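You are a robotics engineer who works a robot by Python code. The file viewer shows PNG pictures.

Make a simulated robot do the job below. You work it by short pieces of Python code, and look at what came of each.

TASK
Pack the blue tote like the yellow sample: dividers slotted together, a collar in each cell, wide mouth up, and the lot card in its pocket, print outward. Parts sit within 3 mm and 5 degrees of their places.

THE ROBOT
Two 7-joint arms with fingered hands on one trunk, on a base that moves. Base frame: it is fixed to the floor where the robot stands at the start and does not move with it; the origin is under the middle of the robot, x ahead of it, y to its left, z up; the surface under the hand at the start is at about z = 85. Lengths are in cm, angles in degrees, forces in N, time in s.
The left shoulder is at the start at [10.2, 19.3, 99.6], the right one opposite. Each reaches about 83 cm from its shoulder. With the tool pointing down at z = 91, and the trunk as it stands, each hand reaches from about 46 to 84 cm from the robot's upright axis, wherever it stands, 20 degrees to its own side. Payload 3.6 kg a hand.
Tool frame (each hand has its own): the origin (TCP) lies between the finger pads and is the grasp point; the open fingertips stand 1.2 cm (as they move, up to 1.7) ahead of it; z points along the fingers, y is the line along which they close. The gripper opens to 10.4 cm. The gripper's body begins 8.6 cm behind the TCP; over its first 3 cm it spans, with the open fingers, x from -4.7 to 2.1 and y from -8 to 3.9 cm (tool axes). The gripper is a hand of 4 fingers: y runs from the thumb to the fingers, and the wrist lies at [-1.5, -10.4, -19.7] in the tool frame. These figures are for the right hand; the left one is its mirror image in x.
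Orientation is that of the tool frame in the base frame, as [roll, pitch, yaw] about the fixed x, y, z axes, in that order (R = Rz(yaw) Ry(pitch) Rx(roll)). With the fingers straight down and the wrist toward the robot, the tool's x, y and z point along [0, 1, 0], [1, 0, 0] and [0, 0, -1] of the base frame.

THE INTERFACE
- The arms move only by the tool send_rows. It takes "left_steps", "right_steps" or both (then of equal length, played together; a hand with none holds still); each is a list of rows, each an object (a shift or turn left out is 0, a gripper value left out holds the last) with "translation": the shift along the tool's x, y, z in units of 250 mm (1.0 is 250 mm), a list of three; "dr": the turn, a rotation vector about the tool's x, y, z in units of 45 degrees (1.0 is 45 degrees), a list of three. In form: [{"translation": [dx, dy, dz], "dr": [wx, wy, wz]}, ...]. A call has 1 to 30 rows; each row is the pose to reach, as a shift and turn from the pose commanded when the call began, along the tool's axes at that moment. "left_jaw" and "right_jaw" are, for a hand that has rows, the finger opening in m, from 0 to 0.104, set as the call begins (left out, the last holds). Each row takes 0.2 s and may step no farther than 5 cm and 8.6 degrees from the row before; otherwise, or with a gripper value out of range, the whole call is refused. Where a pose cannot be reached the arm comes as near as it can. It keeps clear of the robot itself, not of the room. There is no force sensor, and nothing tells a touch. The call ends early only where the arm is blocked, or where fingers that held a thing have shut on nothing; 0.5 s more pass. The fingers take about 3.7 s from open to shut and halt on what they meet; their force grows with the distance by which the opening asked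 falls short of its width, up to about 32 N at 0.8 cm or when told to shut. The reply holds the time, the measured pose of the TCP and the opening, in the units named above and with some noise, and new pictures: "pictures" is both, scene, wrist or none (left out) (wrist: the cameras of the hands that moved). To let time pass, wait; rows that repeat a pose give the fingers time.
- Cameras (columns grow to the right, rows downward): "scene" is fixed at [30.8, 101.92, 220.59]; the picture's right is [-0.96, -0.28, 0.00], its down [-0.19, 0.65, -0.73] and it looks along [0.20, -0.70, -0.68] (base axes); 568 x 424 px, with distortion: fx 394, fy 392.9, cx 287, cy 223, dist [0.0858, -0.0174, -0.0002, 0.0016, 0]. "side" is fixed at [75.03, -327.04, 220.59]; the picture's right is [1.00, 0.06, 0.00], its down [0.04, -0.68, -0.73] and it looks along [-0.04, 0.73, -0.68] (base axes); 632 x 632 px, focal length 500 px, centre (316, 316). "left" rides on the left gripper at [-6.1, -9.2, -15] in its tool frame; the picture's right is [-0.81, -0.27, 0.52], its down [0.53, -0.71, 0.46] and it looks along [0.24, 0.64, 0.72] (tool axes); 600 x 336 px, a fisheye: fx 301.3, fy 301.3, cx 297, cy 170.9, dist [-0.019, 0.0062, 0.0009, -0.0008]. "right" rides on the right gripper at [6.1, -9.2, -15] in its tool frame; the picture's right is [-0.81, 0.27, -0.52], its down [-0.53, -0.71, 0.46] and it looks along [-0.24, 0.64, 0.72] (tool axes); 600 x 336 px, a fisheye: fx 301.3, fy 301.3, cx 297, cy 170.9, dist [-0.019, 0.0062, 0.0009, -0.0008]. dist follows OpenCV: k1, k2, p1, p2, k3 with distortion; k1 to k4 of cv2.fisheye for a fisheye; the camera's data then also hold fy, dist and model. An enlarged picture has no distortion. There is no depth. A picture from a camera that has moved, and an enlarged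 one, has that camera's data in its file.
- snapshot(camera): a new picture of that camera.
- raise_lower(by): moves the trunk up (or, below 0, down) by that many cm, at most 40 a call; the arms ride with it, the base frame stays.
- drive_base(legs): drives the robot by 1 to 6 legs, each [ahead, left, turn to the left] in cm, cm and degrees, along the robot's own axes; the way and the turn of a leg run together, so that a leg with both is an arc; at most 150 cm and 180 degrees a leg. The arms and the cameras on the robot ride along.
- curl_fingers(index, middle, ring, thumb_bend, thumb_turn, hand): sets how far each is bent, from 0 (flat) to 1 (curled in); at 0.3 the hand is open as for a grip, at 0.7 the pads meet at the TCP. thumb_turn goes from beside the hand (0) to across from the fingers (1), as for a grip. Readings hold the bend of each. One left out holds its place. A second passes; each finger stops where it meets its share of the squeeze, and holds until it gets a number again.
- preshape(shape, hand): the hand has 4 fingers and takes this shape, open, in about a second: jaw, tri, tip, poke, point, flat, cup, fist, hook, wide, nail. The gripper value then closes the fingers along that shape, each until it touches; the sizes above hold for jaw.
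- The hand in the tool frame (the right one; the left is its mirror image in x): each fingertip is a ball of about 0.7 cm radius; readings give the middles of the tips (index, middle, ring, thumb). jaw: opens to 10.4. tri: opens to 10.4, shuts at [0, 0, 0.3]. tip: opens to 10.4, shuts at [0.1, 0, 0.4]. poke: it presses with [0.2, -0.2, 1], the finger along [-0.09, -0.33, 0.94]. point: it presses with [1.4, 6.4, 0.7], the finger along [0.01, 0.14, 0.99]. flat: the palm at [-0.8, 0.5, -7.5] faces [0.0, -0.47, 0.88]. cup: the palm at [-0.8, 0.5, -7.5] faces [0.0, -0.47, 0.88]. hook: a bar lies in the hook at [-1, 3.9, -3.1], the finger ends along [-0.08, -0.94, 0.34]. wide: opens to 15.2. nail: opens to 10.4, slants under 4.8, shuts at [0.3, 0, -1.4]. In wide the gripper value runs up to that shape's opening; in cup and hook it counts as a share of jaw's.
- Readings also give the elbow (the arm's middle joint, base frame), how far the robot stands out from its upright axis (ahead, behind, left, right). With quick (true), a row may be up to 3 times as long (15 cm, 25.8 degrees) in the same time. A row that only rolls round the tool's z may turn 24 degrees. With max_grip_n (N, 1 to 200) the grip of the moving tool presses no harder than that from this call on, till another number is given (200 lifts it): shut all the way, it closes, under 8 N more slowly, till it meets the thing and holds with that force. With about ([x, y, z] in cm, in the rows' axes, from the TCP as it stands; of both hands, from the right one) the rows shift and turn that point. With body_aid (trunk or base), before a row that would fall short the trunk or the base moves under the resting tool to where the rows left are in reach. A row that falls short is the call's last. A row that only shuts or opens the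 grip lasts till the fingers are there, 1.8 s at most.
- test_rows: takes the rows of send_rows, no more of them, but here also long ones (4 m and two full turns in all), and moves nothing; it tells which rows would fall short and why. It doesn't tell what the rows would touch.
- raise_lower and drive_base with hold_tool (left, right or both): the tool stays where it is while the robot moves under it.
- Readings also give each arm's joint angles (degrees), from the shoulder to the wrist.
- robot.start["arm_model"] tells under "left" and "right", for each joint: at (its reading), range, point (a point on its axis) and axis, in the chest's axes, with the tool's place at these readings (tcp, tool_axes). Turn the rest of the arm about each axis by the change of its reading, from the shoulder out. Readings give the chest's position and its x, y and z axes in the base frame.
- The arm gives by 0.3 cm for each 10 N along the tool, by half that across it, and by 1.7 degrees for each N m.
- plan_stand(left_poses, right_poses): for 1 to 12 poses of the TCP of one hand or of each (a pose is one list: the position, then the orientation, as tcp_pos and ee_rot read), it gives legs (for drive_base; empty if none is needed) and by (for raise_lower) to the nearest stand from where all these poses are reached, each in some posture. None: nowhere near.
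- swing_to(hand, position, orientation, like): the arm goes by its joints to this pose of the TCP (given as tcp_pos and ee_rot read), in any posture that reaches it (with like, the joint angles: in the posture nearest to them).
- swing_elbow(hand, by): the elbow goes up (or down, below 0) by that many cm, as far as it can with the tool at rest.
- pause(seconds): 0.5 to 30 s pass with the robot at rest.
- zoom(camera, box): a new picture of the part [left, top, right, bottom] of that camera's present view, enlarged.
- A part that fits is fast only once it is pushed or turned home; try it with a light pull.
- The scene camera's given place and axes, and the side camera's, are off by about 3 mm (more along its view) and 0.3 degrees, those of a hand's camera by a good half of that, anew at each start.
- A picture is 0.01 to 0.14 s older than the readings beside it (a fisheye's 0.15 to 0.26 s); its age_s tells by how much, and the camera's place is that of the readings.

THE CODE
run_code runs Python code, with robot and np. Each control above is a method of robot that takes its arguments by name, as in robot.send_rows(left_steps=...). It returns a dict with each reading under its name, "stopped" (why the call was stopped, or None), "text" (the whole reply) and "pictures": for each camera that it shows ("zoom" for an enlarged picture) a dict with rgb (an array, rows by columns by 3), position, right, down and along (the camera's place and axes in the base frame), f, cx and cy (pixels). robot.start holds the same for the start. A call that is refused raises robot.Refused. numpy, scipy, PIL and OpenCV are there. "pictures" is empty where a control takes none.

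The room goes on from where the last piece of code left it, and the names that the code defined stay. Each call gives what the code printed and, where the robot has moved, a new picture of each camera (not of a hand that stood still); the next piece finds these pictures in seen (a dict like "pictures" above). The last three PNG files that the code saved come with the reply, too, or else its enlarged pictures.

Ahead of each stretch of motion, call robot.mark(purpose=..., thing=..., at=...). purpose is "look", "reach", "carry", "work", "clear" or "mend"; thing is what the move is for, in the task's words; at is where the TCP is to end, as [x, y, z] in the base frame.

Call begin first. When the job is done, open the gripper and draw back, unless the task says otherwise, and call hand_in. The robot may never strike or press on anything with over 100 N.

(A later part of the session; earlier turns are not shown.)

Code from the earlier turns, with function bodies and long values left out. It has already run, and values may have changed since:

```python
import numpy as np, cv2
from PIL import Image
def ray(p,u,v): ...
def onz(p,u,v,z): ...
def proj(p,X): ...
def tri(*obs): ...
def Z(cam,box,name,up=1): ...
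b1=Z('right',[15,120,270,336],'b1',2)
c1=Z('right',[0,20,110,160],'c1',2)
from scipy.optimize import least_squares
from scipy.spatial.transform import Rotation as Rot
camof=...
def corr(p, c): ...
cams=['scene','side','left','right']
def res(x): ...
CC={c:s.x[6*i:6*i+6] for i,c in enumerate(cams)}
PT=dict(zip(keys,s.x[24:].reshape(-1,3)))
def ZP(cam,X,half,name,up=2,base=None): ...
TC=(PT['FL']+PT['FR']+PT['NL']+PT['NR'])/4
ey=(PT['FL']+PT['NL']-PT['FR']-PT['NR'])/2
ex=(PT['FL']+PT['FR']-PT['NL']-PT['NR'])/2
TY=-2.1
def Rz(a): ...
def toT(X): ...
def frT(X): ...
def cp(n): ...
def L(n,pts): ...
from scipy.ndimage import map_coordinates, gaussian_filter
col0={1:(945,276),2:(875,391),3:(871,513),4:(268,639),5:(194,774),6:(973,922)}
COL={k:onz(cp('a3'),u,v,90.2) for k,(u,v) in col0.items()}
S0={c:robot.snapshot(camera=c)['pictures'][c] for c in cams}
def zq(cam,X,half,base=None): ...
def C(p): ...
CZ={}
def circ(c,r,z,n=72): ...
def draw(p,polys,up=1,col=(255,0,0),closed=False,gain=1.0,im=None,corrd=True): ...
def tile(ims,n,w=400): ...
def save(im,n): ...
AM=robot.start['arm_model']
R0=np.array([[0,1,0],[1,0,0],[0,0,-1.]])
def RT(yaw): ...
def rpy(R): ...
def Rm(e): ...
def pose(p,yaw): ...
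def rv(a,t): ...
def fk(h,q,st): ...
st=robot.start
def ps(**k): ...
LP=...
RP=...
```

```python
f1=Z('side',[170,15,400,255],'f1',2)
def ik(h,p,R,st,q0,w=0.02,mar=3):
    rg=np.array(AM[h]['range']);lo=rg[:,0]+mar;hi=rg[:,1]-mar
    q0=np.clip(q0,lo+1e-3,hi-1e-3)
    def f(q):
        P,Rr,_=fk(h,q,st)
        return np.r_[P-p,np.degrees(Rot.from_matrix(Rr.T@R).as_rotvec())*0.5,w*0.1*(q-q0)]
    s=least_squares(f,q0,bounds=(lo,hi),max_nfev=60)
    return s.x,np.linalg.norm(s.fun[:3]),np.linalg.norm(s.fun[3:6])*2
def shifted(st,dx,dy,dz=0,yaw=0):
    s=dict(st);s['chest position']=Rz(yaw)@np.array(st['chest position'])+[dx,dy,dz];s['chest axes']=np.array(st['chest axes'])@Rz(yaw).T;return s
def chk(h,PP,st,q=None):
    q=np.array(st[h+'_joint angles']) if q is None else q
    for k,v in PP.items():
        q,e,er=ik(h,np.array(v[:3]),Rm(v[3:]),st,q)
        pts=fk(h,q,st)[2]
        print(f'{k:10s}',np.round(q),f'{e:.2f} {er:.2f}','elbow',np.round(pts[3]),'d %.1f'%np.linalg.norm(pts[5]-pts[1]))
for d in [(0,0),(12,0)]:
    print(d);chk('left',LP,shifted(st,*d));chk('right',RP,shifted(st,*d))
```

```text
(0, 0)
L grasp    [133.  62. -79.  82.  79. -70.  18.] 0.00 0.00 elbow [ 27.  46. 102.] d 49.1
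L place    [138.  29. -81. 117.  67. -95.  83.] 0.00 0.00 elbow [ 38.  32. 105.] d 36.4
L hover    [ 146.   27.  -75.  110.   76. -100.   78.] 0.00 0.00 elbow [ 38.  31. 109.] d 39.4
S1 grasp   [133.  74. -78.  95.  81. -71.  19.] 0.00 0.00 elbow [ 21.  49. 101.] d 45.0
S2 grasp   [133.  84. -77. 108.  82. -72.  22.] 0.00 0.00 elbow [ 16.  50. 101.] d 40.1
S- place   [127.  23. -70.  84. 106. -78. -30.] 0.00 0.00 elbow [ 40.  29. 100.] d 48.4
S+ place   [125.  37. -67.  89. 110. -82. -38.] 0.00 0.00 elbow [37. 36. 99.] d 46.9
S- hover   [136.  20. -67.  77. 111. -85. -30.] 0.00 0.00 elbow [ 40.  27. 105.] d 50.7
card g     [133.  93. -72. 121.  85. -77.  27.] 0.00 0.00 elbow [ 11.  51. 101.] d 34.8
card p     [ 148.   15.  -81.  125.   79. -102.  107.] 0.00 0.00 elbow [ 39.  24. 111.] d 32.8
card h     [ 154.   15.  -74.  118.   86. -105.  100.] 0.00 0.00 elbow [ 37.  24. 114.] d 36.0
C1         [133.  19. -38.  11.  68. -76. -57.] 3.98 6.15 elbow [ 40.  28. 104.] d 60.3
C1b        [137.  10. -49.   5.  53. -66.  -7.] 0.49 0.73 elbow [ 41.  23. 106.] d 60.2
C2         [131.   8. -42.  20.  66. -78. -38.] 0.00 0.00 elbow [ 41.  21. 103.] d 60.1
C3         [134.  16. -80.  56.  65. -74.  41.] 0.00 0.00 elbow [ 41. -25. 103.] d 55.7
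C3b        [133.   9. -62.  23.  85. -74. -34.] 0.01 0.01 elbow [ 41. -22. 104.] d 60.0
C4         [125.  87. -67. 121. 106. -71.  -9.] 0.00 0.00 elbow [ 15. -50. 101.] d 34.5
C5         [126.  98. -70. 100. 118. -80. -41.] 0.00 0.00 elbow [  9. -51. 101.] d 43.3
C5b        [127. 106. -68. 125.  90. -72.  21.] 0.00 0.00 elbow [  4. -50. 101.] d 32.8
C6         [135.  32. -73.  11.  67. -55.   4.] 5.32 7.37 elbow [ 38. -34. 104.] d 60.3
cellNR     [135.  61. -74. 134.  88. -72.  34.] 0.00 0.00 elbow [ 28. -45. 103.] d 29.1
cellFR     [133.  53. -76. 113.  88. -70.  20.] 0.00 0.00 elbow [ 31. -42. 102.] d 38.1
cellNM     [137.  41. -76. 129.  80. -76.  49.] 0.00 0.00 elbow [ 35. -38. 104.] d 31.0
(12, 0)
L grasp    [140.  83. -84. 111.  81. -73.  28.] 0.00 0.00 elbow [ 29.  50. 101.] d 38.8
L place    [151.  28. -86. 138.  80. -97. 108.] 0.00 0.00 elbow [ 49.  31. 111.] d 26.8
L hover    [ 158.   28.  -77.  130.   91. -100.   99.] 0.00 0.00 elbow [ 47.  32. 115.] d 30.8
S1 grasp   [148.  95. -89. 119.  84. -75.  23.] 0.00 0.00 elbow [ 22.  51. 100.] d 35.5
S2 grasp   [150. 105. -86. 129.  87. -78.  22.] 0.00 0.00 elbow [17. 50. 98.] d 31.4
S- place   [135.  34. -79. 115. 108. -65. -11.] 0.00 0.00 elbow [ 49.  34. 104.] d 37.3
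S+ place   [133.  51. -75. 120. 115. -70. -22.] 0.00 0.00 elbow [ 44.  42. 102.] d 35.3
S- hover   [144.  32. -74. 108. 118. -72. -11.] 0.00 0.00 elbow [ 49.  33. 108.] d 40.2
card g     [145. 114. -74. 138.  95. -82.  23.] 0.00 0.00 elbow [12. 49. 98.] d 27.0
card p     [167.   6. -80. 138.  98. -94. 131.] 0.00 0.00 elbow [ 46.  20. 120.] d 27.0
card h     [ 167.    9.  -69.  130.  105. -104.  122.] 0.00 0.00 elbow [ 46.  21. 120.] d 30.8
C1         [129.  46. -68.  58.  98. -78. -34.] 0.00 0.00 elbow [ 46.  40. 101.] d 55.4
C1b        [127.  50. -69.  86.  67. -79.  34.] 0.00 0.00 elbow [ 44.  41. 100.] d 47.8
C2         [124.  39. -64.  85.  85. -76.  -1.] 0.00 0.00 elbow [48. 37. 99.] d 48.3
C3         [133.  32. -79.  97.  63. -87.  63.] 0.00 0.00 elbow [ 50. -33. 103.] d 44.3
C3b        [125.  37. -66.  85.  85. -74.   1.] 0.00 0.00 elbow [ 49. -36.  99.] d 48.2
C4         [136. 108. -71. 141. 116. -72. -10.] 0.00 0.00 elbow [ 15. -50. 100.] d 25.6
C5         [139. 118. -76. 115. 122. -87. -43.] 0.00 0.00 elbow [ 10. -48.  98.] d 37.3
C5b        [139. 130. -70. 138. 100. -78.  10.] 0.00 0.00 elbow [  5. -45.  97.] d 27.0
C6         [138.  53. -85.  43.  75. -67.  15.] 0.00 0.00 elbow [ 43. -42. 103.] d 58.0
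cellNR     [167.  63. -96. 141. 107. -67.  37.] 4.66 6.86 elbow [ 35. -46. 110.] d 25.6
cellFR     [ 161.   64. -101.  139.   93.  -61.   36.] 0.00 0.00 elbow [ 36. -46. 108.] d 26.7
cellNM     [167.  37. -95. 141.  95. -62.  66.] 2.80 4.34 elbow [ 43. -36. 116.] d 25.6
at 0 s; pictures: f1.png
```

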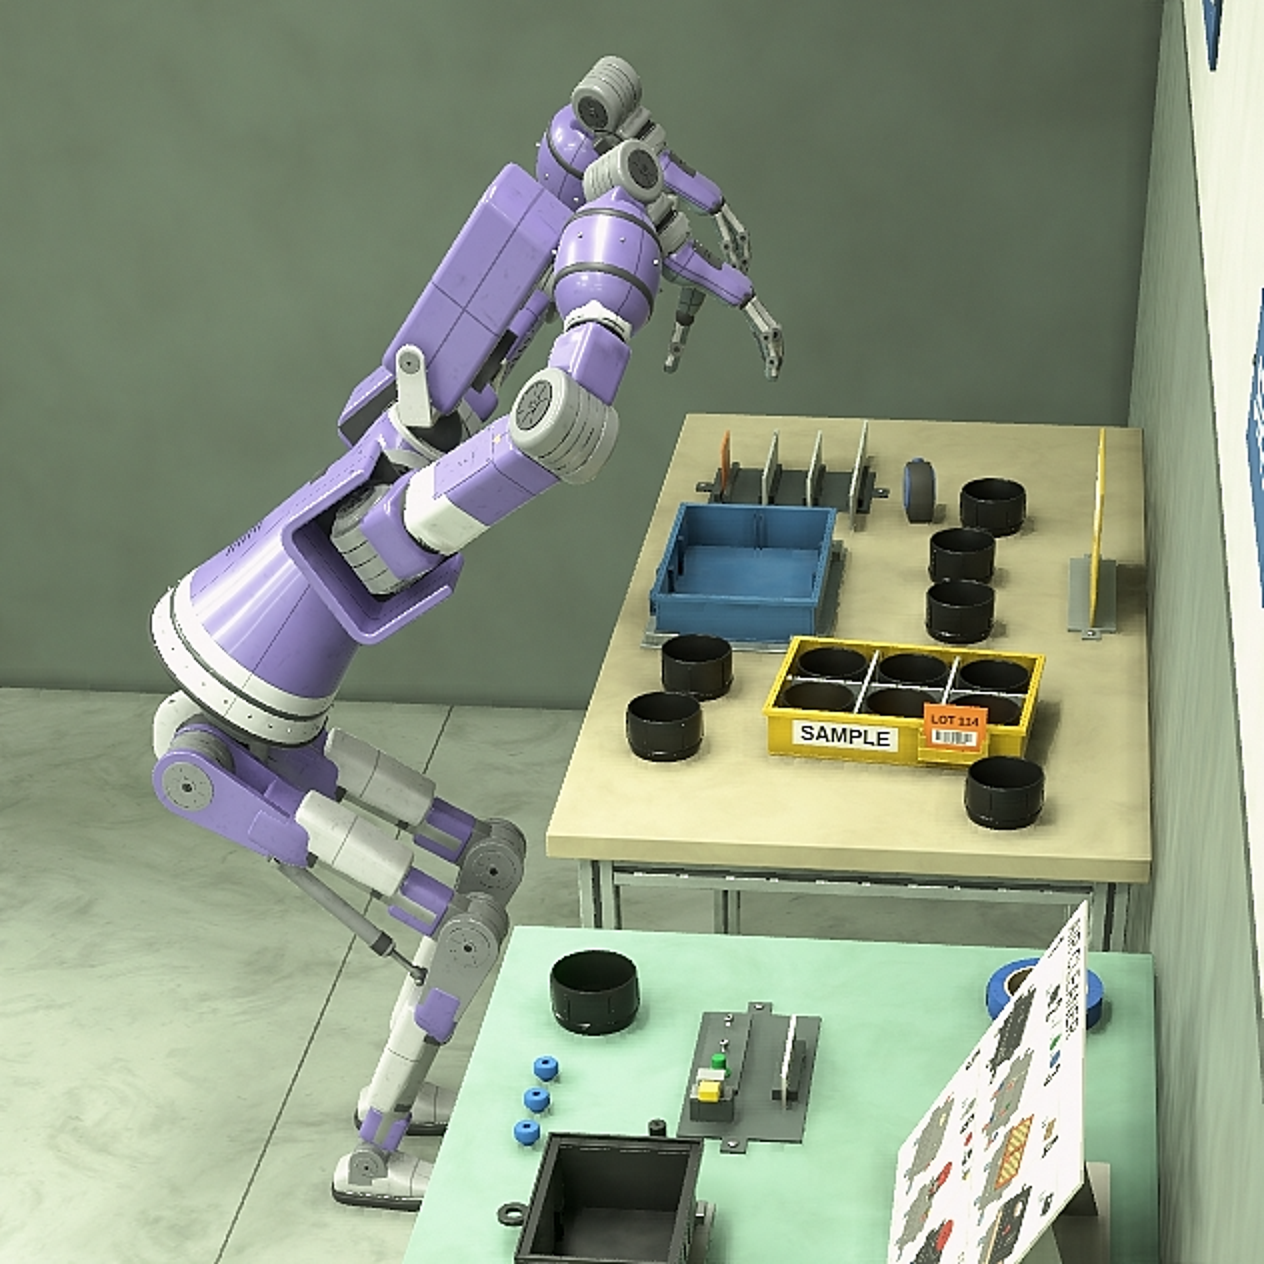

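```python
from scipy.spatial.transform import Slerp
from scipy.ndimage import gaussian_filter1d
CMD={'left':(np.array([42.9,34.04,113.76]),RT(0)),'right':(np.array([49.68,-7.6,116.03]),RT(0))}
ST=robot.start
def dense(start,wps,blend=3.0):
    # wps: (p,R,vmax cm/row); corners are blended with quadratic curves
    P=[np.array(start[0],float)]+[np.array(w[0],float) for w in wps];Rs=[start[1]]+[w[1] for w in wps]
    V=[w[2] if len(w)>2 else 4.2 for w in wps]
    B=[w[3] if len(w)>3 else blend for w in wps]
    X=[np.r_[p,np.degrees(Rot.from_matrix(R@start[1].T).as_rotvec())*0.58] for p,R in zip(P,Rs)]
    nrm=lambda d:max(np.linalg.norm(d[:3]),np.linalg.norm(d[3:]))
    Ln=[max(nrm(X[i+1]-X[i]),1e-6) for i in range(len(wps))]
    out=[X[0]];vs=[V[0]];cur=X[0]
    for i in range(len(wps)):
        b=0 if i==len(wps)-1 else min(B[i],Ln[i]*(0.5 if i>0 else 1),Ln[i+1]*(0.5 if i+1<len(wps)-1 else 1))
        a=X[i+1]-(X[i+1]-X[i])*b/Ln[i]
        n=max(2,int(nrm(a-cur)/0.05))
        for t in np.linspace(0,1,n+1)[1:]: out.append(cur+(a-cur)*t);vs.append(V[i])
        cur=a
        if b>0:
            c=X[i+1]+(X[i+2]-X[i+1])*b/Ln[i+1]
            for t in np.linspace(0,1,int(2*b/0.05)+3)[1:]:
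                out.append((1-t)**2*a+2*t*(1-t)*X[i+1]+t*t*c);vs.append(max(V[i],V[i+1]))
            cur=c
    out=np.array(out);ds=np.array([nrm(d) for d in np.diff(out,axis=0)])+1e-9
    return out,ds,np.array(vs,float)
def timed(start,wps,acc=1.3,n=None,blend=3.0):
    X,ds,v=dense(start,wps,blend)
    v[0]=min(v[0],0.25);v[-1]=min(v[-1],0.2)
    for i in range(1,len(v)): v[i]=min(v[i],np.sqrt(v[i-1]**2+2*acc*ds[i-1]))
    for i in range(len(v)-2,-1,-1): v[i]=min(v[i],np.sqrt(v[i+1]**2+2*acc*ds[i]))
    t=np.r_[0,np.cumsum(ds/((v[1:]+v[:-1])/2))]
    N=max(int(np.ceil(t[-1])),n or 1)
    ts=np.linspace(0,t[-1],N+1)[1:]
    Y=np.stack([np.interp(ts,t,X[:,k]) for k in range(6)],1)
    return [(y[:3],Rot.from_rotvec(np.radians(y[3:]/0.58)).as_matrix()@start[1]) for y in Y]
def torows(start,poses):
    p0,R0_=start
    return [{'translation':[float(x) for x in R0_.T@(np.array(p)-p0)/25],'dr':[float(x) for x in np.degrees(Rot.from_matrix(R0_.T@R).as_rotvec())/45]} for p,R in [(a[0],a[1]) for a in poses]]
def meas(h,st=None):
    st=st or ST
    return np.array(st[h+'_tcp_pos']),Rm(st[h+'_ee_rot'])
def report(hs):
    for h in hs:
        p,R=meas(h)
        print(h,'tcp',p,'rot',ST[h+'_ee_rot'],'err',np.round(p-CMD[h][0],2),np.round(np.degrees(Rot.from_matrix(R@CMD[h][1].T).as_rotvec()),2),'open',ST[h+'_opening'])
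        print('  tips',ST[h+'_fingertips'],'bend',ST[h+'_bend']);print('  q',ST[h+'_joint angles'],'elbow',ST[h+'_elbow'])
    print('t',ST['time'],'chest',ST['chest position'],'base',ST['robot x, y, heading'],'stopped',ST['stopped'])
def go(left=None,right=None,n=None,hold=0,acc=1.3,quiet=False,sync=True,**kw):
    global ST
    W={h:w for h,w in (('left',left),('right',right)) if w is not None}
    T={h:(timed(CMD[h],w,acc,n) if len(w) else [CMD[h]]*(n or 1)) for h,w in W.items()}
    N=max(len(t) for t in T.values())
    if sync: T={h:(timed(CMD[h],w,acc,N) if len(w) else [CMD[h]]*N) for h,w in W.items()}
    T={h:t+[t[-1]]*(N+hold-len(t)) for h,t in T.items()}
    N+=hold
    for i in range(0,N,30):
        a={h+'_steps':torows(CMD[h],T[h][i:i+30]) for h in T}
        r=robot.send_rows(**a,**(kw if i==0 else {}));ST=r
        for h in T: CMD[h]=T[h][min(i+30,N)-1]
        if r['stopped']:
            print('STOPPED',r['text']);break
    if not quiet: print('rows',N);report(list(T))
    return r
def test(h,poses):
    r=robot.test_rows(**{h+'_steps':torows(CMD[h],poses)});print(r['text'][:700]);return r
y0=-2.1
r=test('left',[([64.5,37,97],RT(y0)),([64.5,37,89.5],RT(y0)),([64.5,37,98],RT(y0)),([51.65,1.5,98],RT(y0)),([51.65,1.5,89.8],RT(y0)),([51.65,1.5,96],RT(y0)),
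([58.5,39.5,96],RT(y0)),([58.5,39.5,89.5],RT(y0)),([58.5,39.5,98],RT(y0)),([54,-3.4,98],RT(y0-90)),([54,-3.4,89.8],RT(y0-90)),([54,-3.4,96],RT(y0-90)),
([52.5,39.5,96],RT(y0)),([52.5,39.5,89.5],RT(y0)),([52.5,39.5,98],RT(y0)),([54,6.1,98],RT(y0-90)),([54,6.1,89.8],RT(y0-90)),([54,6.1,96],RT(y0-90)),
([46.4,37.6,96],RT(y0)),([46.4,37.6,91],RT(y0)),([46.4,37.6,99],RT(y0)),([41,-5.2,99],RT(y0)),([41,-5.2,92],RT(y0))])
print(ps(left_poses=[LP[k] for k in ['L grasp','L place','L hover','S1 grasp','S2 grasp','S- place','S- hover','card g','card p','card h','C1b','C2']]))
print(ps(right_poses=[RP[k] for k in RP]))
```

```text
Traceback (most recent call last):
  File "code12", line 69, in <module>
    r=test('left',[([64.5,37,97],RT(y0)),([64.5,37,89.5],RT(y0)),([64.5,37,98],RT(y0)),([51.65,1.5,98],RT(y0)),([51.65,1.5,89.8],RT(y0)),([51.65,1.5,96],RT(y0)),
  File "code12", line 67, in test
    r=robot.test_rows(**{h+'_steps':torows(CMD[h],poses)});print(r['text'][:700]);return r
Refused: row 22 goes too far
at 0 s; pictures: scene, side
```

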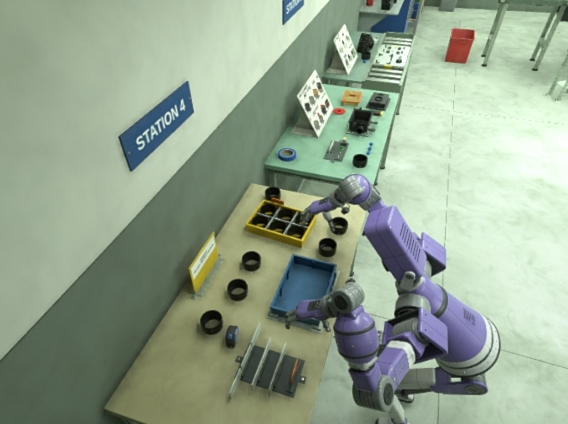

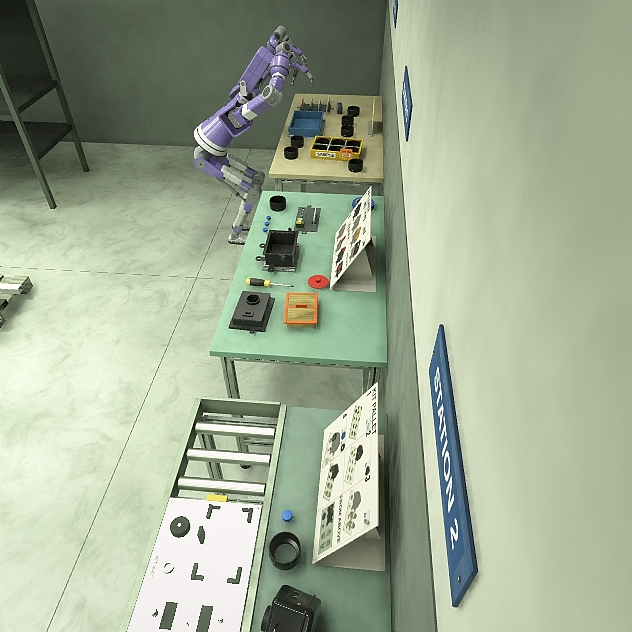

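```python
r=test('left',[([64.5,37,97],RT(y0)),([64.5,37,89.5],RT(y0)),([64.5,37,98],RT(y0)),([51.65,1.5,98],RT(y0)),([51.65,1.5,89.8],RT(y0)),([51.65,1.5,96],RT(y0)),
([58.5,39.5,96],RT(y0)),([58.5,39.5,89.5],RT(y0)),([58.5,39.5,98],RT(y0)),([54,-3.4,98],RT(y0-90)),([54,-3.4,89.8],RT(y0-90)),([54,-3.4,96],RT(y0-90)),
([52.5,39.5,96],RT(y0)),([52.5,39.5,89.5],RT(y0)),([52.5,39.5,98],RT(y0)),([54,6.1,98],RT(y0-90)),([54,6.1,89.8],RT(y0-90))])
r=test('left',[([46.4,37.6,96],RT(y0)),([46.4,37.6,91],RT(y0)),([46.4,37.6,99],RT(y0)),([41,-5.2,99],RT(y0)),([41,-5.2,92],RT(y0))])
r=test('left',[([78.5,26.5,97],RT(0)),([78.5,26.5,89.5],RT(0)),([74.5,9.3,97],RT(-10)),([74.5,9.3,89.5],RT(-10))])
print(ps(left_poses=[LP[k] for k in ['L grasp','L place','L hover','S1 grasp','S2 grasp','S- place','S- hover','card g','card p','card h','C1b','C2']]))
print(ps(left_poses=[LP[k] for k in ['L grasp','L place','L hover','S1 grasp','S2 grasp','S- place','S- hover']]))
print(ps(right_poses=[RP[k] for k in RP]))
save(np.zeros((8,8,3),np.uint8),'nil')
```

```text
every row is in reach
left fingertips at the last pose, as now bent (base frame): [[53.2, 0.4, 89.5], [54.9, 0.2, 89.4], [56.6, 0.0, 89.8], [54.2, 12.0, 89.6]]
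left hand would fall short: row 4, 5 (row 4: the arm would meet the robot's body; short by 7.9 cm and 0.0 degrees; another posture of the arm reaches the last pose; with body_aid the robot looks for a place from which the rows are in reach)
left fingertips at the last pose, as now bent (base frame): [[46.8, -6.0, 91.7], [47.0, -4.3, 91.6], [47.1, -2.6, 92.0], [35.1, -5.0, 91.8]]
left hand would fall short: row 1 (row 1: the arm is stretched; short by 1.0 cm and 0.0 degrees; another posture of the arm reaches the last pose; with body_aid the robot looks for a place from which the rows are in reach)
left fingertips at the last pose, as now bent (base frame): [[80.1, 7.7, 89.2], [80.5, 9.4, 89.1], [80.9, 11.1, 89.5], [68.7, 10.4, 89.3]]
legs: [[7.5, 7.5, 0.0], [0.0, 0.0, -30.0]]
by: 20.0
legs: [[7.5, 0.0, 0.0]]
by: 0.0
legs: [[22.5, -7.5, 0.0]]
by: 30.0
at 0 s; pictures: scene, side, nil.png
```

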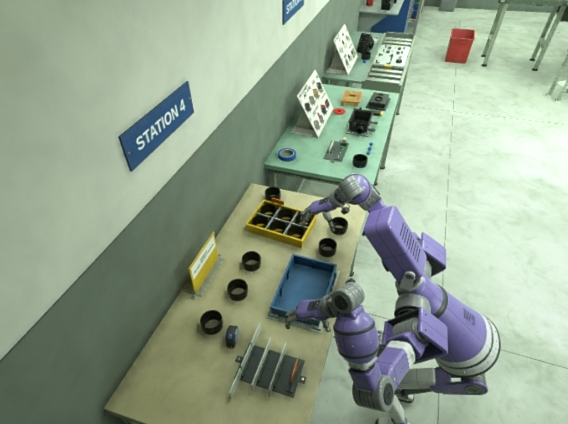

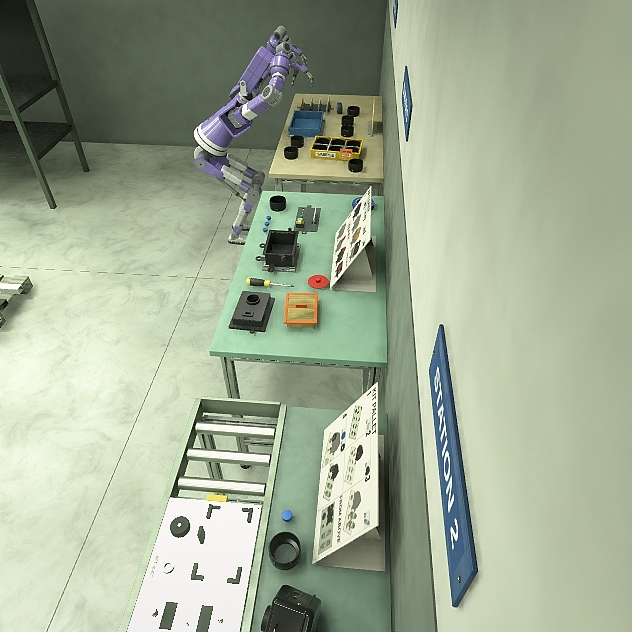

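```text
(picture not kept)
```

```python
def seg(a,b,step=0.25,m=0.15):
    a=np.array(a,float);b=np.array(b,float);return a,b
def sample(edges,ns):
    P=[];T=[]
    for (a,b,k),n in zip(edges,ns):
        if k[0]=='c':   # curve: a = points, b = tangents
            P.append(a);T.append(b);continue
        t=np.linspace(0.04,0.96,n)[:,None];P.append(a+(b-a)*t);T.append(np.repeat(((b-a)/np.linalg.norm(b-a))[None],n,0))
    return np.vstack(P),np.vstack(T)
def find(p,q,P,T,kinds,w,thr=2.0):
    if 'blur' not in p: p['blur']=gaussian_filter(np.sqrt(p['rgb'].astype(float)*255),(0.8,0.8,0))
    im=p['blur'];H,W=im.shape[:2]
    uv=proj(q,P);tt=proj(q,P+0.01*T)-uv;tt/=np.linalg.norm(tt,axis=1)[:,None]+1e-12;nn=np.stack([-tt[:,1],tt[:,0]],1)
    dep=(P-q['position'])@q['along']
    ok=(uv[:,0]>5)&(uv[:,0]<W-5)&(uv[:,1]>5)&(uv[:,1]<H-5)&(dep>1)
    idx=np.where(ok)[0]
    if len(idx)==0: return idx,np.zeros((0,2)),np.zeros((0,2)),np.zeros(0)
    rays=P[idx]-q['position'];side=np.cross(rays,T[idx]);side/=np.linalg.norm(side,axis=1)[:,None]
    sc=np.abs(((proj(q,P[idx]+0.01*side)-uv[idx])*nn[idx]).sum(1))/0.01   # px per cm
    wp=np.maximum(w*sc,2.0);s=np.arange(-np.ceil(wp.max())-2,np.ceil(wp.max())+2.01,0.5)
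    prof=0
    for a in(-2,0,2):
        G=uv[idx,None,:]+s[None,:,None]*nn[idx,None,:]+a*tt[idx,None,:]-0.5
        prof=prof+np.stack([map_coordinates(im[...,c],[G[...,1],G[...,0]],order=1,mode='nearest') for c in range(3)],-1)/3
    g=np.linalg.norm(gaussian_filter1d(prof,1.5,axis=1,order=1),axis=2)*2
    d=(gaussian_filter1d(prof.mean(2),6,axis=1)-gaussian_filter1d(prof.mean(2),1.5,axis=1))
    dark=np.array([kinds[i]=='dark' for i in idx])
    S=np.where(dark[:,None],d,g);Sm=np.where(np.abs(s)[None]<=wp[:,None],S,-1e9)
    j=Sm.argmax(1);ar=np.arange(len(idx));a,b,c=S[ar,j-1],S[ar,j],S[ar,j+1]
    good=(b>thr)&(b>=a)&(b>=c)
    off=s[j]+0.5*0.5*(a-c)/(a-2*b+c-1e-9)
    return idx[good],(uv[idx]+off[:,None]*nn[idx])[good],nn[idx][good],sc[good]
def efit(model,x0,sx,views,ws=(0.25,0.15,0.08,0.06),sig=0.015,down=0.25,verbose=True):
    # model(x,campos,viewname)->edges; views: dict name->{'imgs','c0','sc'}
    x0=np.array(x0,float);sx=np.array(sx,float);names=list(views);n=len(x0)
    z0=np.r_[x0,np.concatenate([views[v]['c0'] for v in names])];sz=np.r_[sx,np.concatenate([views[v]['sc'] for v in names])]
    z=np.r_[x0,np.concatenate([views[v].get('c',views[v]['c0']) for v in names])]
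    for w in ws:
        D=[]
        for i,v in enumerate(names):
            c=z[n+6*i:n+6*i+6];cpos=corr(views[v]['imgs'][0],c)['position'];xr=z[:n].copy()
            E=model(z[:n],cpos,v,xr)
            if not E: D.append(None);continue
            ns=[len(e[0]) if e[2][0]=='c' else max(4,int(np.linalg.norm(e[1]-e[0])/0.25)) for e in E]
            P,T=sample(E,ns);kinds=sum([[e[2]]*k for e,k in zip(E,ns)],[])
            D.append((cpos,ns,xr,[find(p,corr(p,c),P,T,kinds,w) for p in views[v]['imgs']]))
        def f(y,raw=False):
            zz=z0+y*sz;r=[y];RR={}
            for i,v in enumerate(names):
                if D[i] is None: continue
                cpos,ns,xr,F=D[i];P,T=sample(model(zz[:n],cpos,v,xr),ns);c=zz[n+6*i:n+6*i+6];e=[np.zeros(0)];sg=[np.zeros(0)]
                for p,(idx,uv,nn,sc) in zip(views[v]['imgs'],F):
                    if len(idx): e.append(((proj(corr(p,c),P[idx])-uv)*nn).sum(1)/sc);sg.append(np.sqrt(sig**2+(0.3/sc)**2+(w/6)**2))
                e=np.concatenate(e);sg=np.concatenate(sg);RR[v]=e;u=e/sg
                r.append(down*np.sign(u)*np.sqrt(2*np.log1p(u*u/2)))
            return RR if raw else np.concatenate(r)
        s=least_squares(f,(z-z0)/sz,max_nfev=12,diff_step=None);z=z0+s.x*sz
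    RR=f(s.x,True)
    for i,v in enumerate(names):
        views[v]['c']=z[n+6*i:n+6*i+6];views[v]['found']=None if D[i] is None else D[i][3]
        if verbose and v in RR and len(RR[v]): print(v,'c',np.round(views[v]['c'],2),'n',len(RR[v]),'med %.3f'%np.median(np.abs(RR[v])))
    sd=np.sqrt(np.diag(np.linalg.inv(s.jac.T@s.jac)))[:n]*sx
    return z[:n],sd
def box_edges(c,R,h,cpos,cr=None,Rr=None,which=None):
    # silhouette edges of a box; visibility from the reference pose
    cr=c if cr is None else cr;Rr=R if Rr is None else Rr
    l=Rr.T@(cpos-cr);E=[]
    for ax in range(3):
        i,j=[a for a in range(3) if a!=ax]
        for si in(-1,1):
            for sj in(-1,1):
                if (si*l[i]>round(h[i],0))!=(sj*l[j]>round(h[j],0)):
                    if which and not which(ax,{i:si,j:sj}): continue
                    a=np.zeros(3);a[i]=si*h[i];a[j]=sj*h[j];b=a.copy();a[ax]=-h[ax];b[ax]=h[ax]
                    E.append((c+R@a,c+R@b,'step'))
    return E
def tote_edges(t,cpos,floor=True,outer=True):
    cx,cy,zt,yaw,a,b,dep=t[:7];R=Rz(yaw);c=np.array([cx,cy,zt]);E=[]
    l=Rz(2.1)@(cpos-[51.65,1.46,91.38])
    for s in(-1,1):
        E.append((c+R@[s*a,-b,0],c+R@[s*a,b,0],'dark'));E.append((c+R@[-a,s*b,0],c+R@[a,s*b,0],'dark'))
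        if s*l[0]<4:
            if floor:E.append((c+R@[s*(a-.4),-b+2,-dep],c+R@[s*(a-.4),b-2,-dep],'step'))
            if outer:E.append((c+R@[s*(a+.48),-b,-.02],c+R@[s*(a+.48),b,-.02],'step'))
        if s*l[1]<8:
            if floor:E.append((c+R@[-a+2,s*(b-.4),-dep],c+R@[a-2,s*(b-.4),-dep],'step'))
            if outer:E.append((c+R@[-a,s*(b+.48),-.02],c+R@[a,s*(b+.48),-.02],'step'))
    return E
def Rv(v): return Rot.from_rotvec(np.radians(v)).as_matrix()
def view(cam,pts,half,sc=None):
    b=robot.snapshot(camera=cam)['pictures'][cam];imgs=[]
    for X in pts:
        u,v=proj(b,X)[0];H,W=b['rgb'].shape[:2]
        if -half/2<u<W+half/2 and -half/2<v<H+half/2 and (np.array(X)-b['position'])@b['along']>0: imgs.append(zq(cam,X,half,b))
    if sc is None: sc=[0.02]*3+[0.01]*3 if cam in('scene','side') else [0.08]*3+[0.15]*3
    return {'imgs':imgs,'c0':CC[cam].copy(),'sc':np.array(sc,float),'cam':cam}
def show(views,model,x,sel=None,w=500,n=3,name='o',gain=1.3):
    ims=[]
    for v,V in views.items():
        for k,p in enumerate(V['imgs']):
            if sel and (v,k) not in sel and v not in sel: continue
            q=corr(p,V.get('c',V['c0']));E=model(x,q['position'],v,x)
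            ims.append(draw(q,[e[0] if e[2][0]=='c' else np.array(e[:2]) for e in E],gain=gain,corrd=False))
    save(tile(ims,n,w),name)
tp=[frT([sx*7,sy,90]) for sx in(-1,1) for sy in(-11,0,11)]
rp=[[64,26,88],[64.5,37,88],[65,48,88],[55,30,88],[55.5,44,88],[46.4,37.6,89]]
V0={'scene':view('scene',[frT([0,-8,89]),frT([0,8,89]),[57,29,88],[57,44,88]],45,[.3,.3,.5,.3,.3,.3]),
    'side':view('side',[[52,1,89],[56,37,88]],30,[.3,.3,.5,.3,.3,.3]),
    'left':view('left',tp+rp,45,[.17,.17,.25,.2,.2,.2]),'right':view('right',tp+rp,55,[.17,.17,.25,.2,.2,.2])}
for v in V0: V0[v]['c']=CC[v].copy();V0[v]['c0']=np.zeros(6)
def model0(x,cpos,v,xr):
    E=tote_edges(x[:7],cpos);LL,LS,H,t=x[7:11]
    for k in range(4):
        y=x[11+5*k:16+5*k];yr=xr[11+5*k:16+5*k]
        h=[t/2,(LL if k==0 else LS)/2,H/2] if k<3 else [x[31]/2,x[32]/2,2.0]
        R=Rz(y[3])@Rv([0,y[4],0])
        E+=box_edges(y[:3]-R@[0,0,h[2]],R,h,cpos,yr[:3],Rz(yr[3]),which=(None if k<3 else (lambda ax,s: s.get(2,1)>0)))
    return E
x0=np.r_[TC,TY,9.67,14.45,5.2, 27.7,18.2,4.6,0.4]
for a in ('L','S1','S2','C'): x0=np.r_[x0,(PT[a+'-']+PT[a+'+'])/2,-2.1,0]
x0=np.r_[x0,0.3,7.0]
sx=np.r_[[.5]*3,.5,.2,.2,.3,.3,.3,.3,.1,[.5,.5,.5,.5,2]*4,.1,.2]
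import time;t0=time.time()
X0,sd=efit(model0,x0,sx,V0,ws=(0.2,0.12,0.07))
print(time.time()-t0);print(X0[:11],sd[:11]);print(X0[11:31].reshape(4,5),X0[31:]);print(sd[11:31].reshape(4,5))
show(V0,model0,X0,sel=[('scene',0),('scene',3),('side',1),('left',6),('left',9),('right',2)])
```

```text
scene c [ 0.04 -0.09  0.05  0.19  0.19 -0.  ] n 1928 med 0.018
side c [-0.09  0.11  0.12  0.01  0.2   0.02] n 2264 med 0.013
left c [ 0.02 -0.02  0.11  0.08  0.09 -0.17] n 2153 med 0.014
right c [-0.05 -0.05  0.07 -0.08 -0.19 -0.3 ] n 3252 med 0.008
12.726133823394775
[51.631  1.527 91.482 -2.01   9.668 14.414  5.149 27.98  18.285  4.777
  0.287] [0.112 0.105 0.123 0.053 0.012 0.019 0.012 0.051 0.035 0.027 0.009]
[[64.352 37.02  90.63  -2.001  0.456]
 [58.382 37.112 90.673 -1.956  1.076]
 [52.416 37.355 90.718 -2.109 -1.543]
 [46.301 37.55  92.196 -2.24  -1.185]] [0.278 6.989]
[[0.121 0.115 0.126 0.054 0.121]
 [0.12  0.114 0.127 0.063 0.126]
 [0.119 0.114 0.128 0.066 0.134]
 [0.119 0.113 0.131 0.156 0.331]]
at 0 s; pictures: o.png
```

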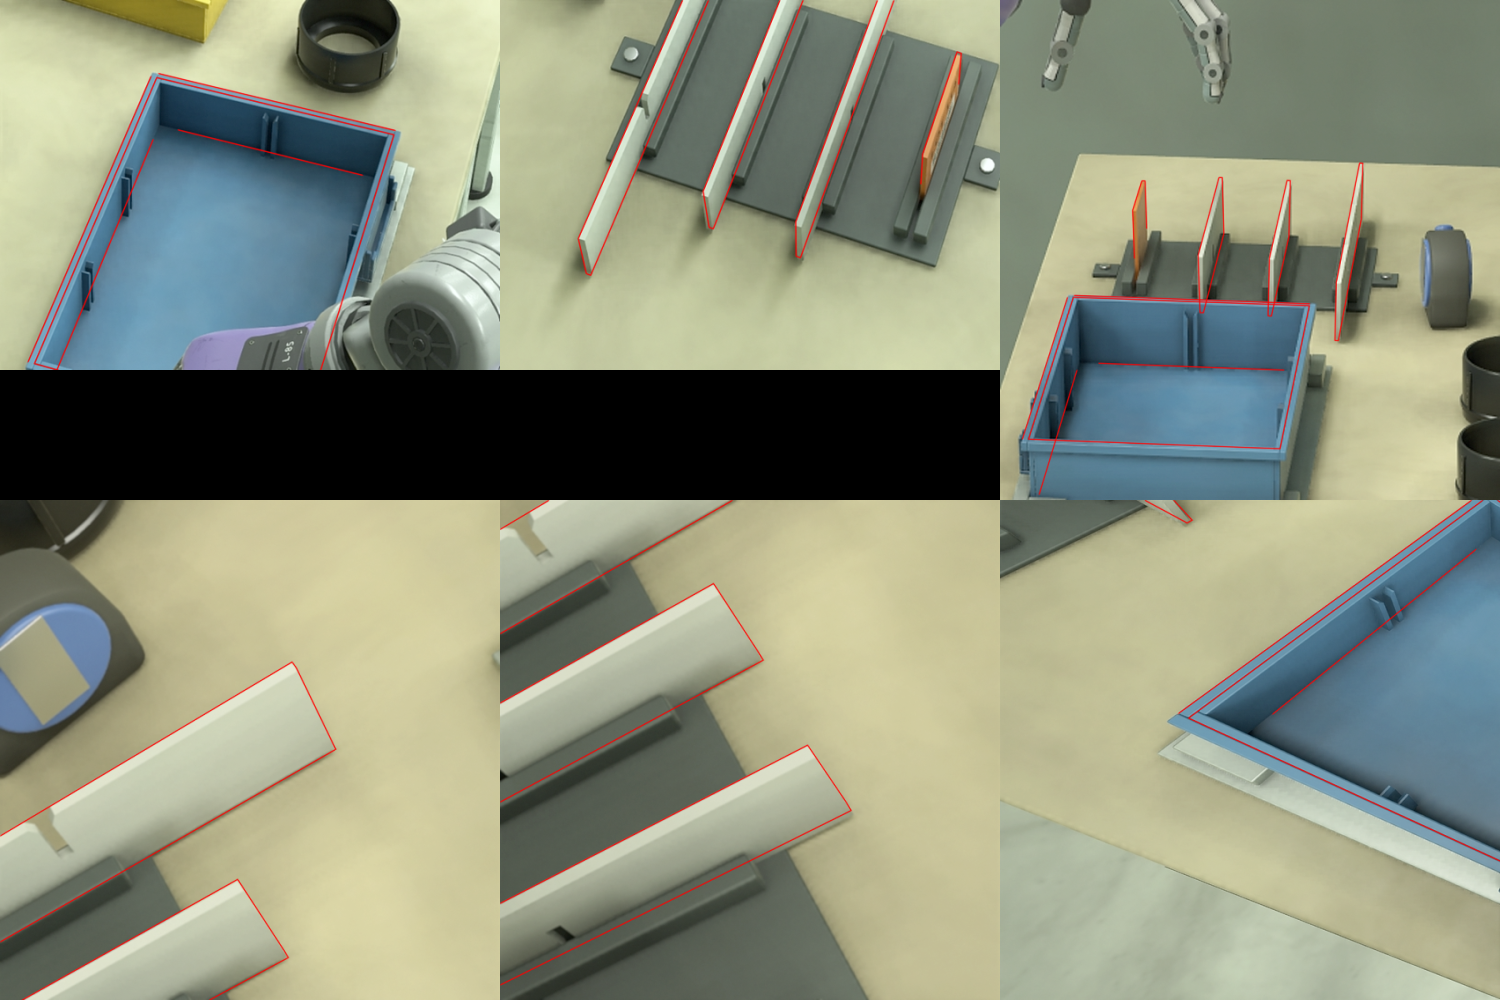

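```python
for v in V0: CC[v]=V0[v]['c'].copy()
x1=X0.copy();x1[7:11]=[27.8,18.3,4.65,0.4];x1[[15,20,25]]=0
sx1=sx.copy();sx1[10]=0.02
ends=[[64,23.2,88.3],[64.9,50.8,88.3],[58.1,28,88.3],[58.7,46.3,88.3],[52.1,28.2,88.3],[52.8,46.4,88.3]]
V0['left']['imgs']+=view('left',ends,22)['imgs'];V0['right']['imgs']+=view('right',ends,20)['imgs']
X1,sd=efit(model0,x1,sx1,V0,ws=(0.15,0.1,0.07,0.05))
print(X1[:11],sd[:11]);print(X1[11:31].reshape(4,5),X1[31:])
def crops(views,model,x,pts,hw=3.0,w=330,n=5,name='o',gain=1.0,only=None):
    ims=[]
    for X in pts:
        for v,V in views.items():
            if only and v not in only: continue
            best=None
            for p in V['imgs']:
                q=corr(p,V.get('c',V['c0']));u=proj(q,X)[0];H,W=p['rgb'].shape[:2];dd=(np.array(X)-q['position'])@q['along']
                if dd<=0: continue
                r=hw*p['f']/dd;m=min(u[0],u[1],W-u[0],H-u[1])
                sc=p['f']*min(1,m/(0.7*r))**3
                if m>0 and (best is None or sc>best[0]): best=(sc,q,u,r)
            if best is None: continue
            _,q,u,r=best;s=w/(2*r);q=dict(q)
            M=np.array([[s,0,-(u[0]-r)*s+0.5*s-0.5],[0,s,-(u[1]-r)*s+0.5*s-0.5]])
            q['rgb']=cv2.warpAffine(q['rgb'],M,(w,w),flags=cv2.INTER_CUBIC);q['f']*=s;q['cx']=(q['cx']-(u[0]-r))*s;q['cy']=(q['cy']-(u[1]-r))*s
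            E=model(x,q['position'],v,x);base=draw(q,[],gain=gain,corrd=False)
            im=draw(q,[e[0] if e[2][0]=='c' else np.array(e[:2]) for e in E],gain=gain,corrd=False)
            im=(im*0.5+base*0.5).astype(np.uint8);cv2.putText(im,v,(3,14),0,0.45,(255,255,0));ims.append(im)
    save(tile(ims,n,w),name)
crops(V0,model0,X1,ends[:2]+ends[4:],n=4,w=380)
```

```text
scene c [ 0.06 -0.59 -0.08  0.02  0.2   0.06] n 1902 med 0.014
side c [-0.01 -0.05  0.06 -0.02  0.15  0.11] n 2180 med 0.011
left c [-0.   -0.09  0.02 -0.07  0.06 -0.11] n 2536 med 0.006
right c [-0.18  0.04 -0.   -0.04 -0.02 -0.24] n 3584 med 0.006
[51.595  1.518 91.445 -2.07   9.677 14.415  5.154 27.844 18.351  4.608
  0.397] [0.111 0.104 0.121 0.052 0.012 0.019 0.012 0.043 0.028 0.018 0.006]
[[64.372 37.    90.484 -2.083  0.013]
 [58.392 37.206 90.505 -2.069  0.065]
 [52.414 37.426 90.511 -2.086  0.054]
 [46.284 37.642 92.092 -2.108 -1.064]] [0.308 6.991]
at 0 s; pictures: o.png
```

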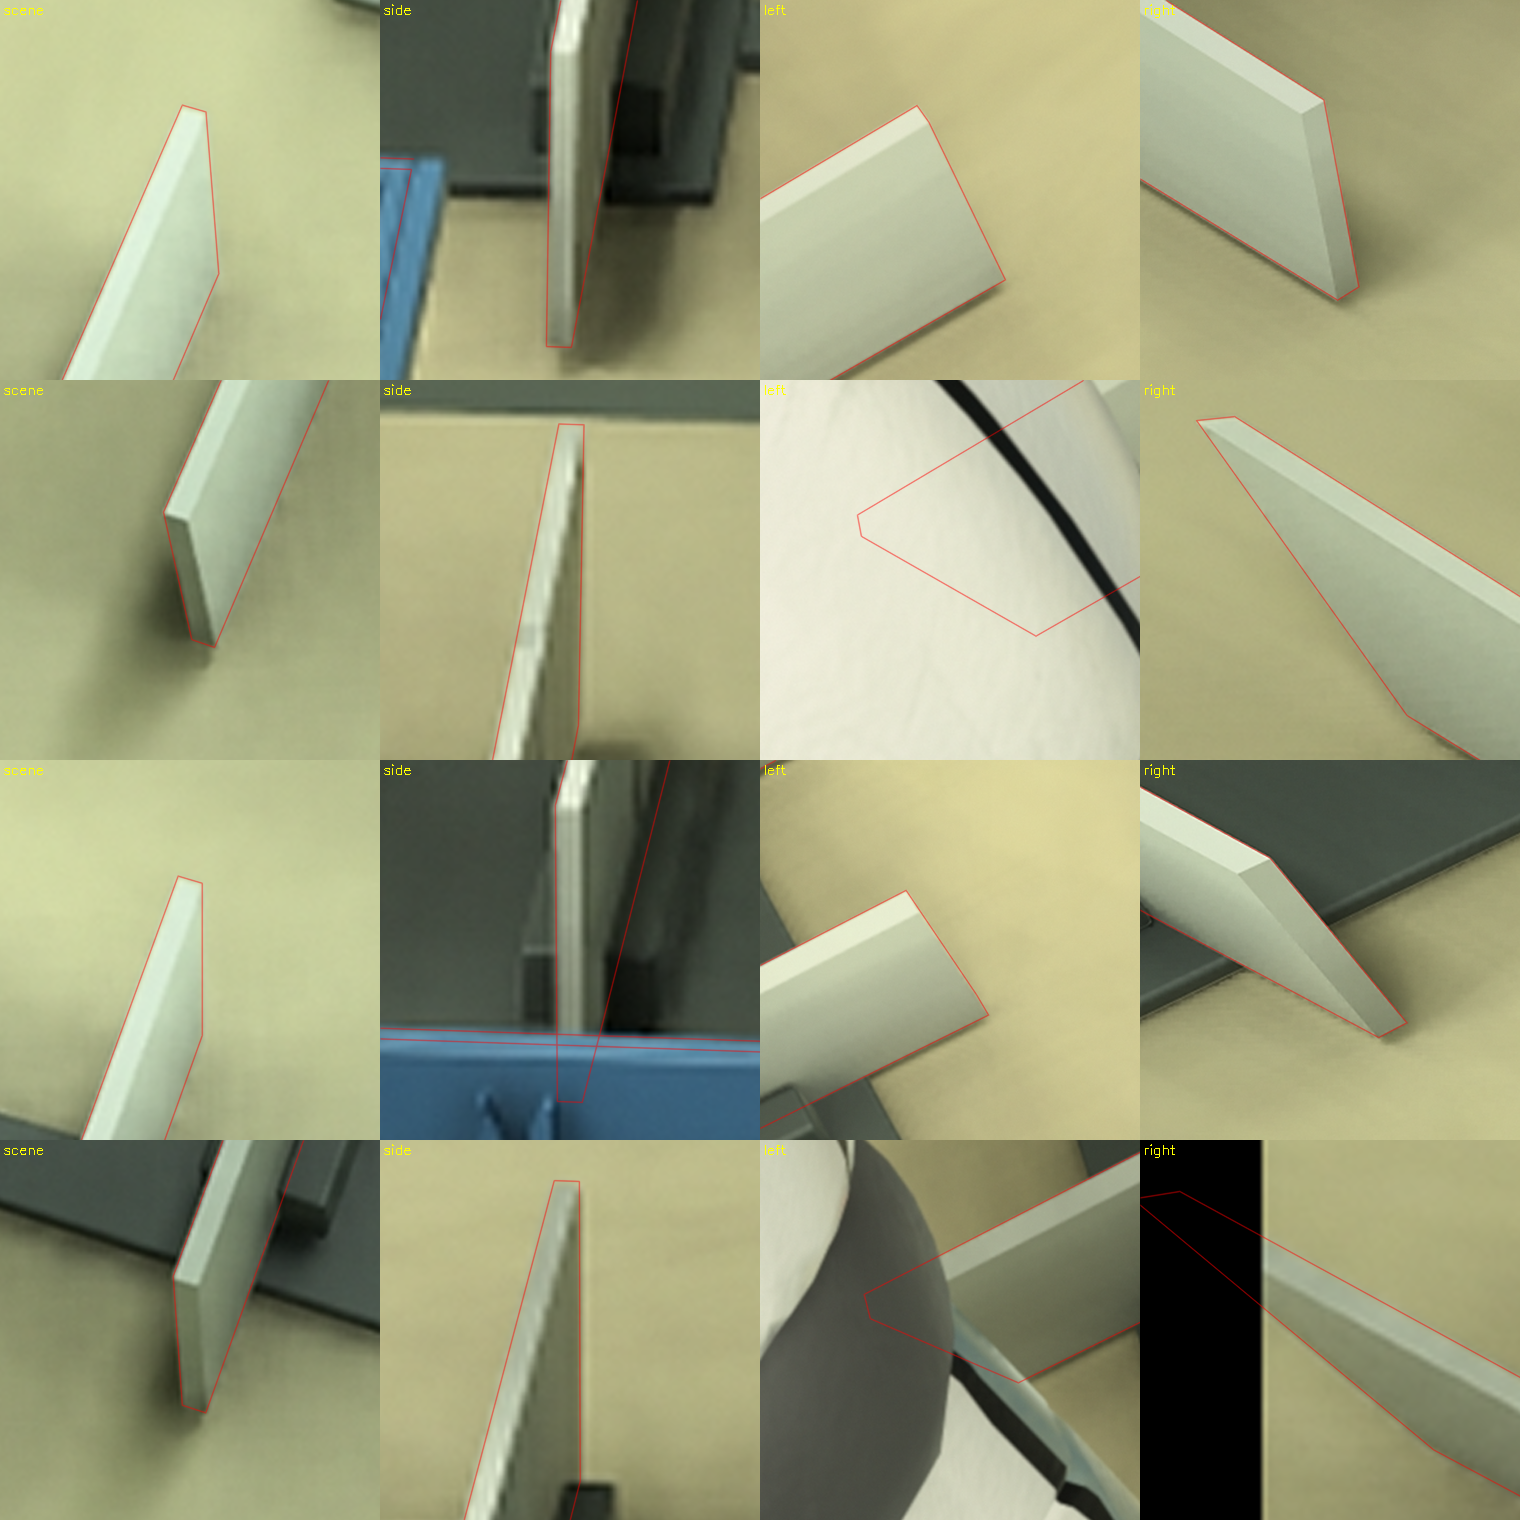

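```python
for v in V0: CC[v]=V0[v]['c'].copy()
TOTE=X1[:7].copy();TC=TOTE[:3].copy();TY=TOTE[3];LL,LS,HD,TD=27.84,18.35,4.6,0.4
DIV=X1[11:31].reshape(4,5).copy()
y0=-2.08
r=test('right',[([45,-28,100],RT(40))])
if 'every row' in r['text']:
    robot.mark(purpose='reach',thing='long divider',at=[64.37,37.0,89.3])
    go(left=[([64.37,37,97],RT(y0),4.2,6),([64.37,37,93],RT(y0),2)],right=[([45,-28,100],RT(40))],left_jaw=0.035)
```

```text
every row is in reach
right fingertips at the last pose, as now bent (base frame): [[49.0, -23.8, 99.7], [50.1, -25.1, 99.6], [51.2, -26.4, 100.0], [40.4, -31.8, 99.8]]
rows 11
left tcp [64.43 37.04 93.03] rot [-179.9, -0.1, 87.9] err [0.06 0.04 0.03] [ 0.1   0.1  -0.02] open 3.45
  tips [[-0.61, 2.35, 0.45], [1.12, 2.39, 0.41], [2.71, 2.55, 0.01], [-0.01, -2.43, 0.34]] bend [0.57, 0.57, 0.56, 0.57, 1.0]
  q [134.8, 60.7, -74.9, 79.8, 78.9, -75.8, 16.6] elbow [27.92, 45.13, 102.26]
right tcp [ 44.8  -28.07 100.  ] rot [179.8, 0.0, 129.9] err [-0.2  -0.07  0.  ] [ 0.13 -0.15 -0.1 ] open 10.4
  tips [[0.56, 5.81, 0.31], [-1.01, 5.88, 0.4], [-2.73, 5.94, -0.05], [-0.04, -5.94, 0.27]] bend [0.3, 0.3, 0.3, 0.3, 0.97]
  q [127.0, 76.5, -47.3, 113.2, 107.0, -90.6, 2.5] elbow [19.68, -49.03, 101.27]
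t 2.7 chest [8.55, -0.01, 100.83] base [0.2, -0.09, -0.2] stopped None
at 3 s; pictures: scene, right, left, side
```

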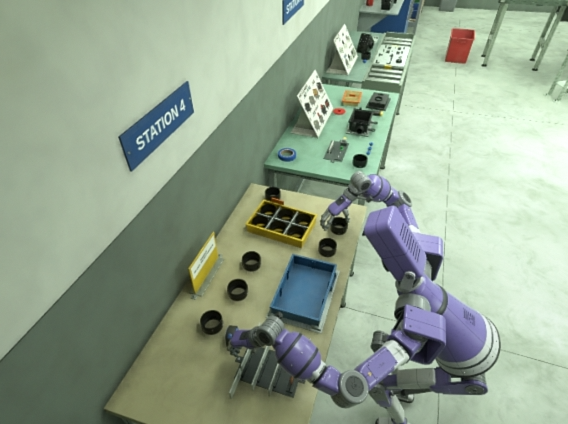

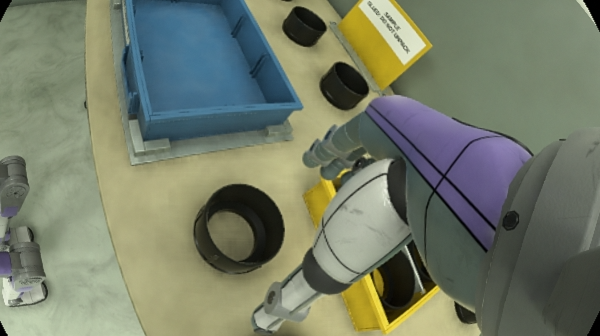

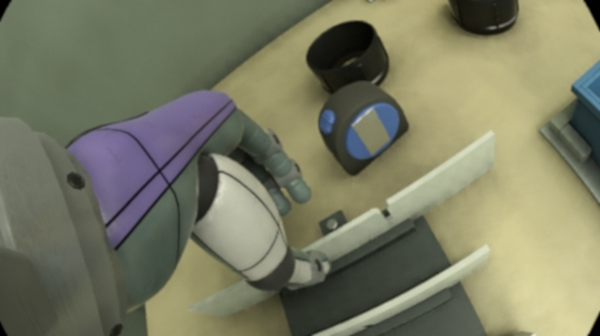

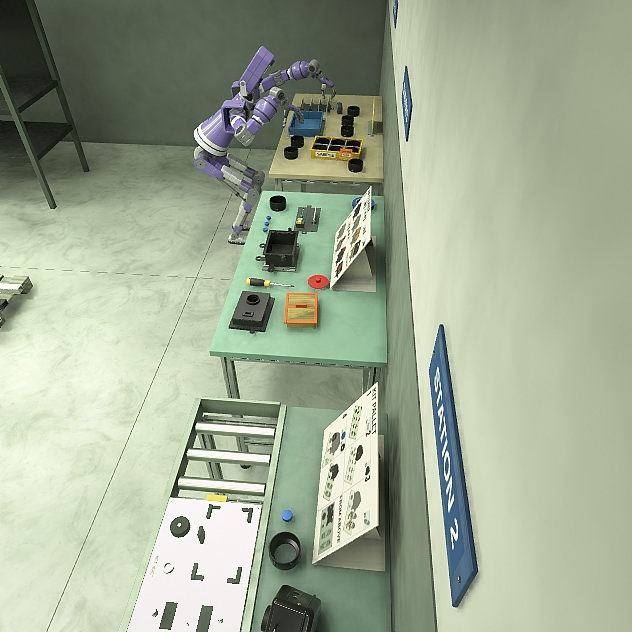

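```python
V1={'left':view('left',ends[:3]+[[64.2,31,88],[58.3,35,88],[61,15,91]],45),'right':view('right',tp,50)}
_=efit(model0,X1,np.full(len(X1),1e-3),V1,ws=(0.25,0.15,0.08,0.05))
print(CC)
g1=zq('side',[62,37,96],25);g2=zq('scene',[64,37,93],35);g3=zq('left',[64.4,37,93],60)
def tips(h,st=None):
    st=st or ST;p,R=meas(h,st);return np.array(st[h+'_fingertips'])@R.T+p
def drawtips(p,h,im=None):
    q=C(p);im=p['rgb'].copy() if im is None else im
    for X in tips(h):
        u=proj(q,X)[0];r=0.7*p['f']/((X-q['position'])@q['along'])
        cv2.circle(im,(int(u[0]*16-8),int(u[1]*16-8)),int(r*16),(255,0,0),1,cv2.LINE_AA,4)
    return im
save(tile([drawtips(g,'left') for g in(g1,g2,g3)],3,600),'o')
```

```text
left c [ 0.04 -0.19 -0.02 -0.02  0.15 -0.1 ] n 313 med 0.003
right c [-0.22 -0.08 -0.03  0.03  0.24 -0.2 ] n 1101 med 0.007
{'scene': array([ 0.056, -0.59 , -0.076,  0.021,  0.2  ,  0.055]), 'side': array([-0.009, -0.05 ,  0.059, -0.019,  0.146,  0.106]), 'left': array([-0.003, -0.088,  0.02 , -0.066,  0.062, -0.113]), 'right': array([-0.179,  0.041, -0.004, -0.044, -0.016, -0.238])}
at 3 s; pictures: o.png
```

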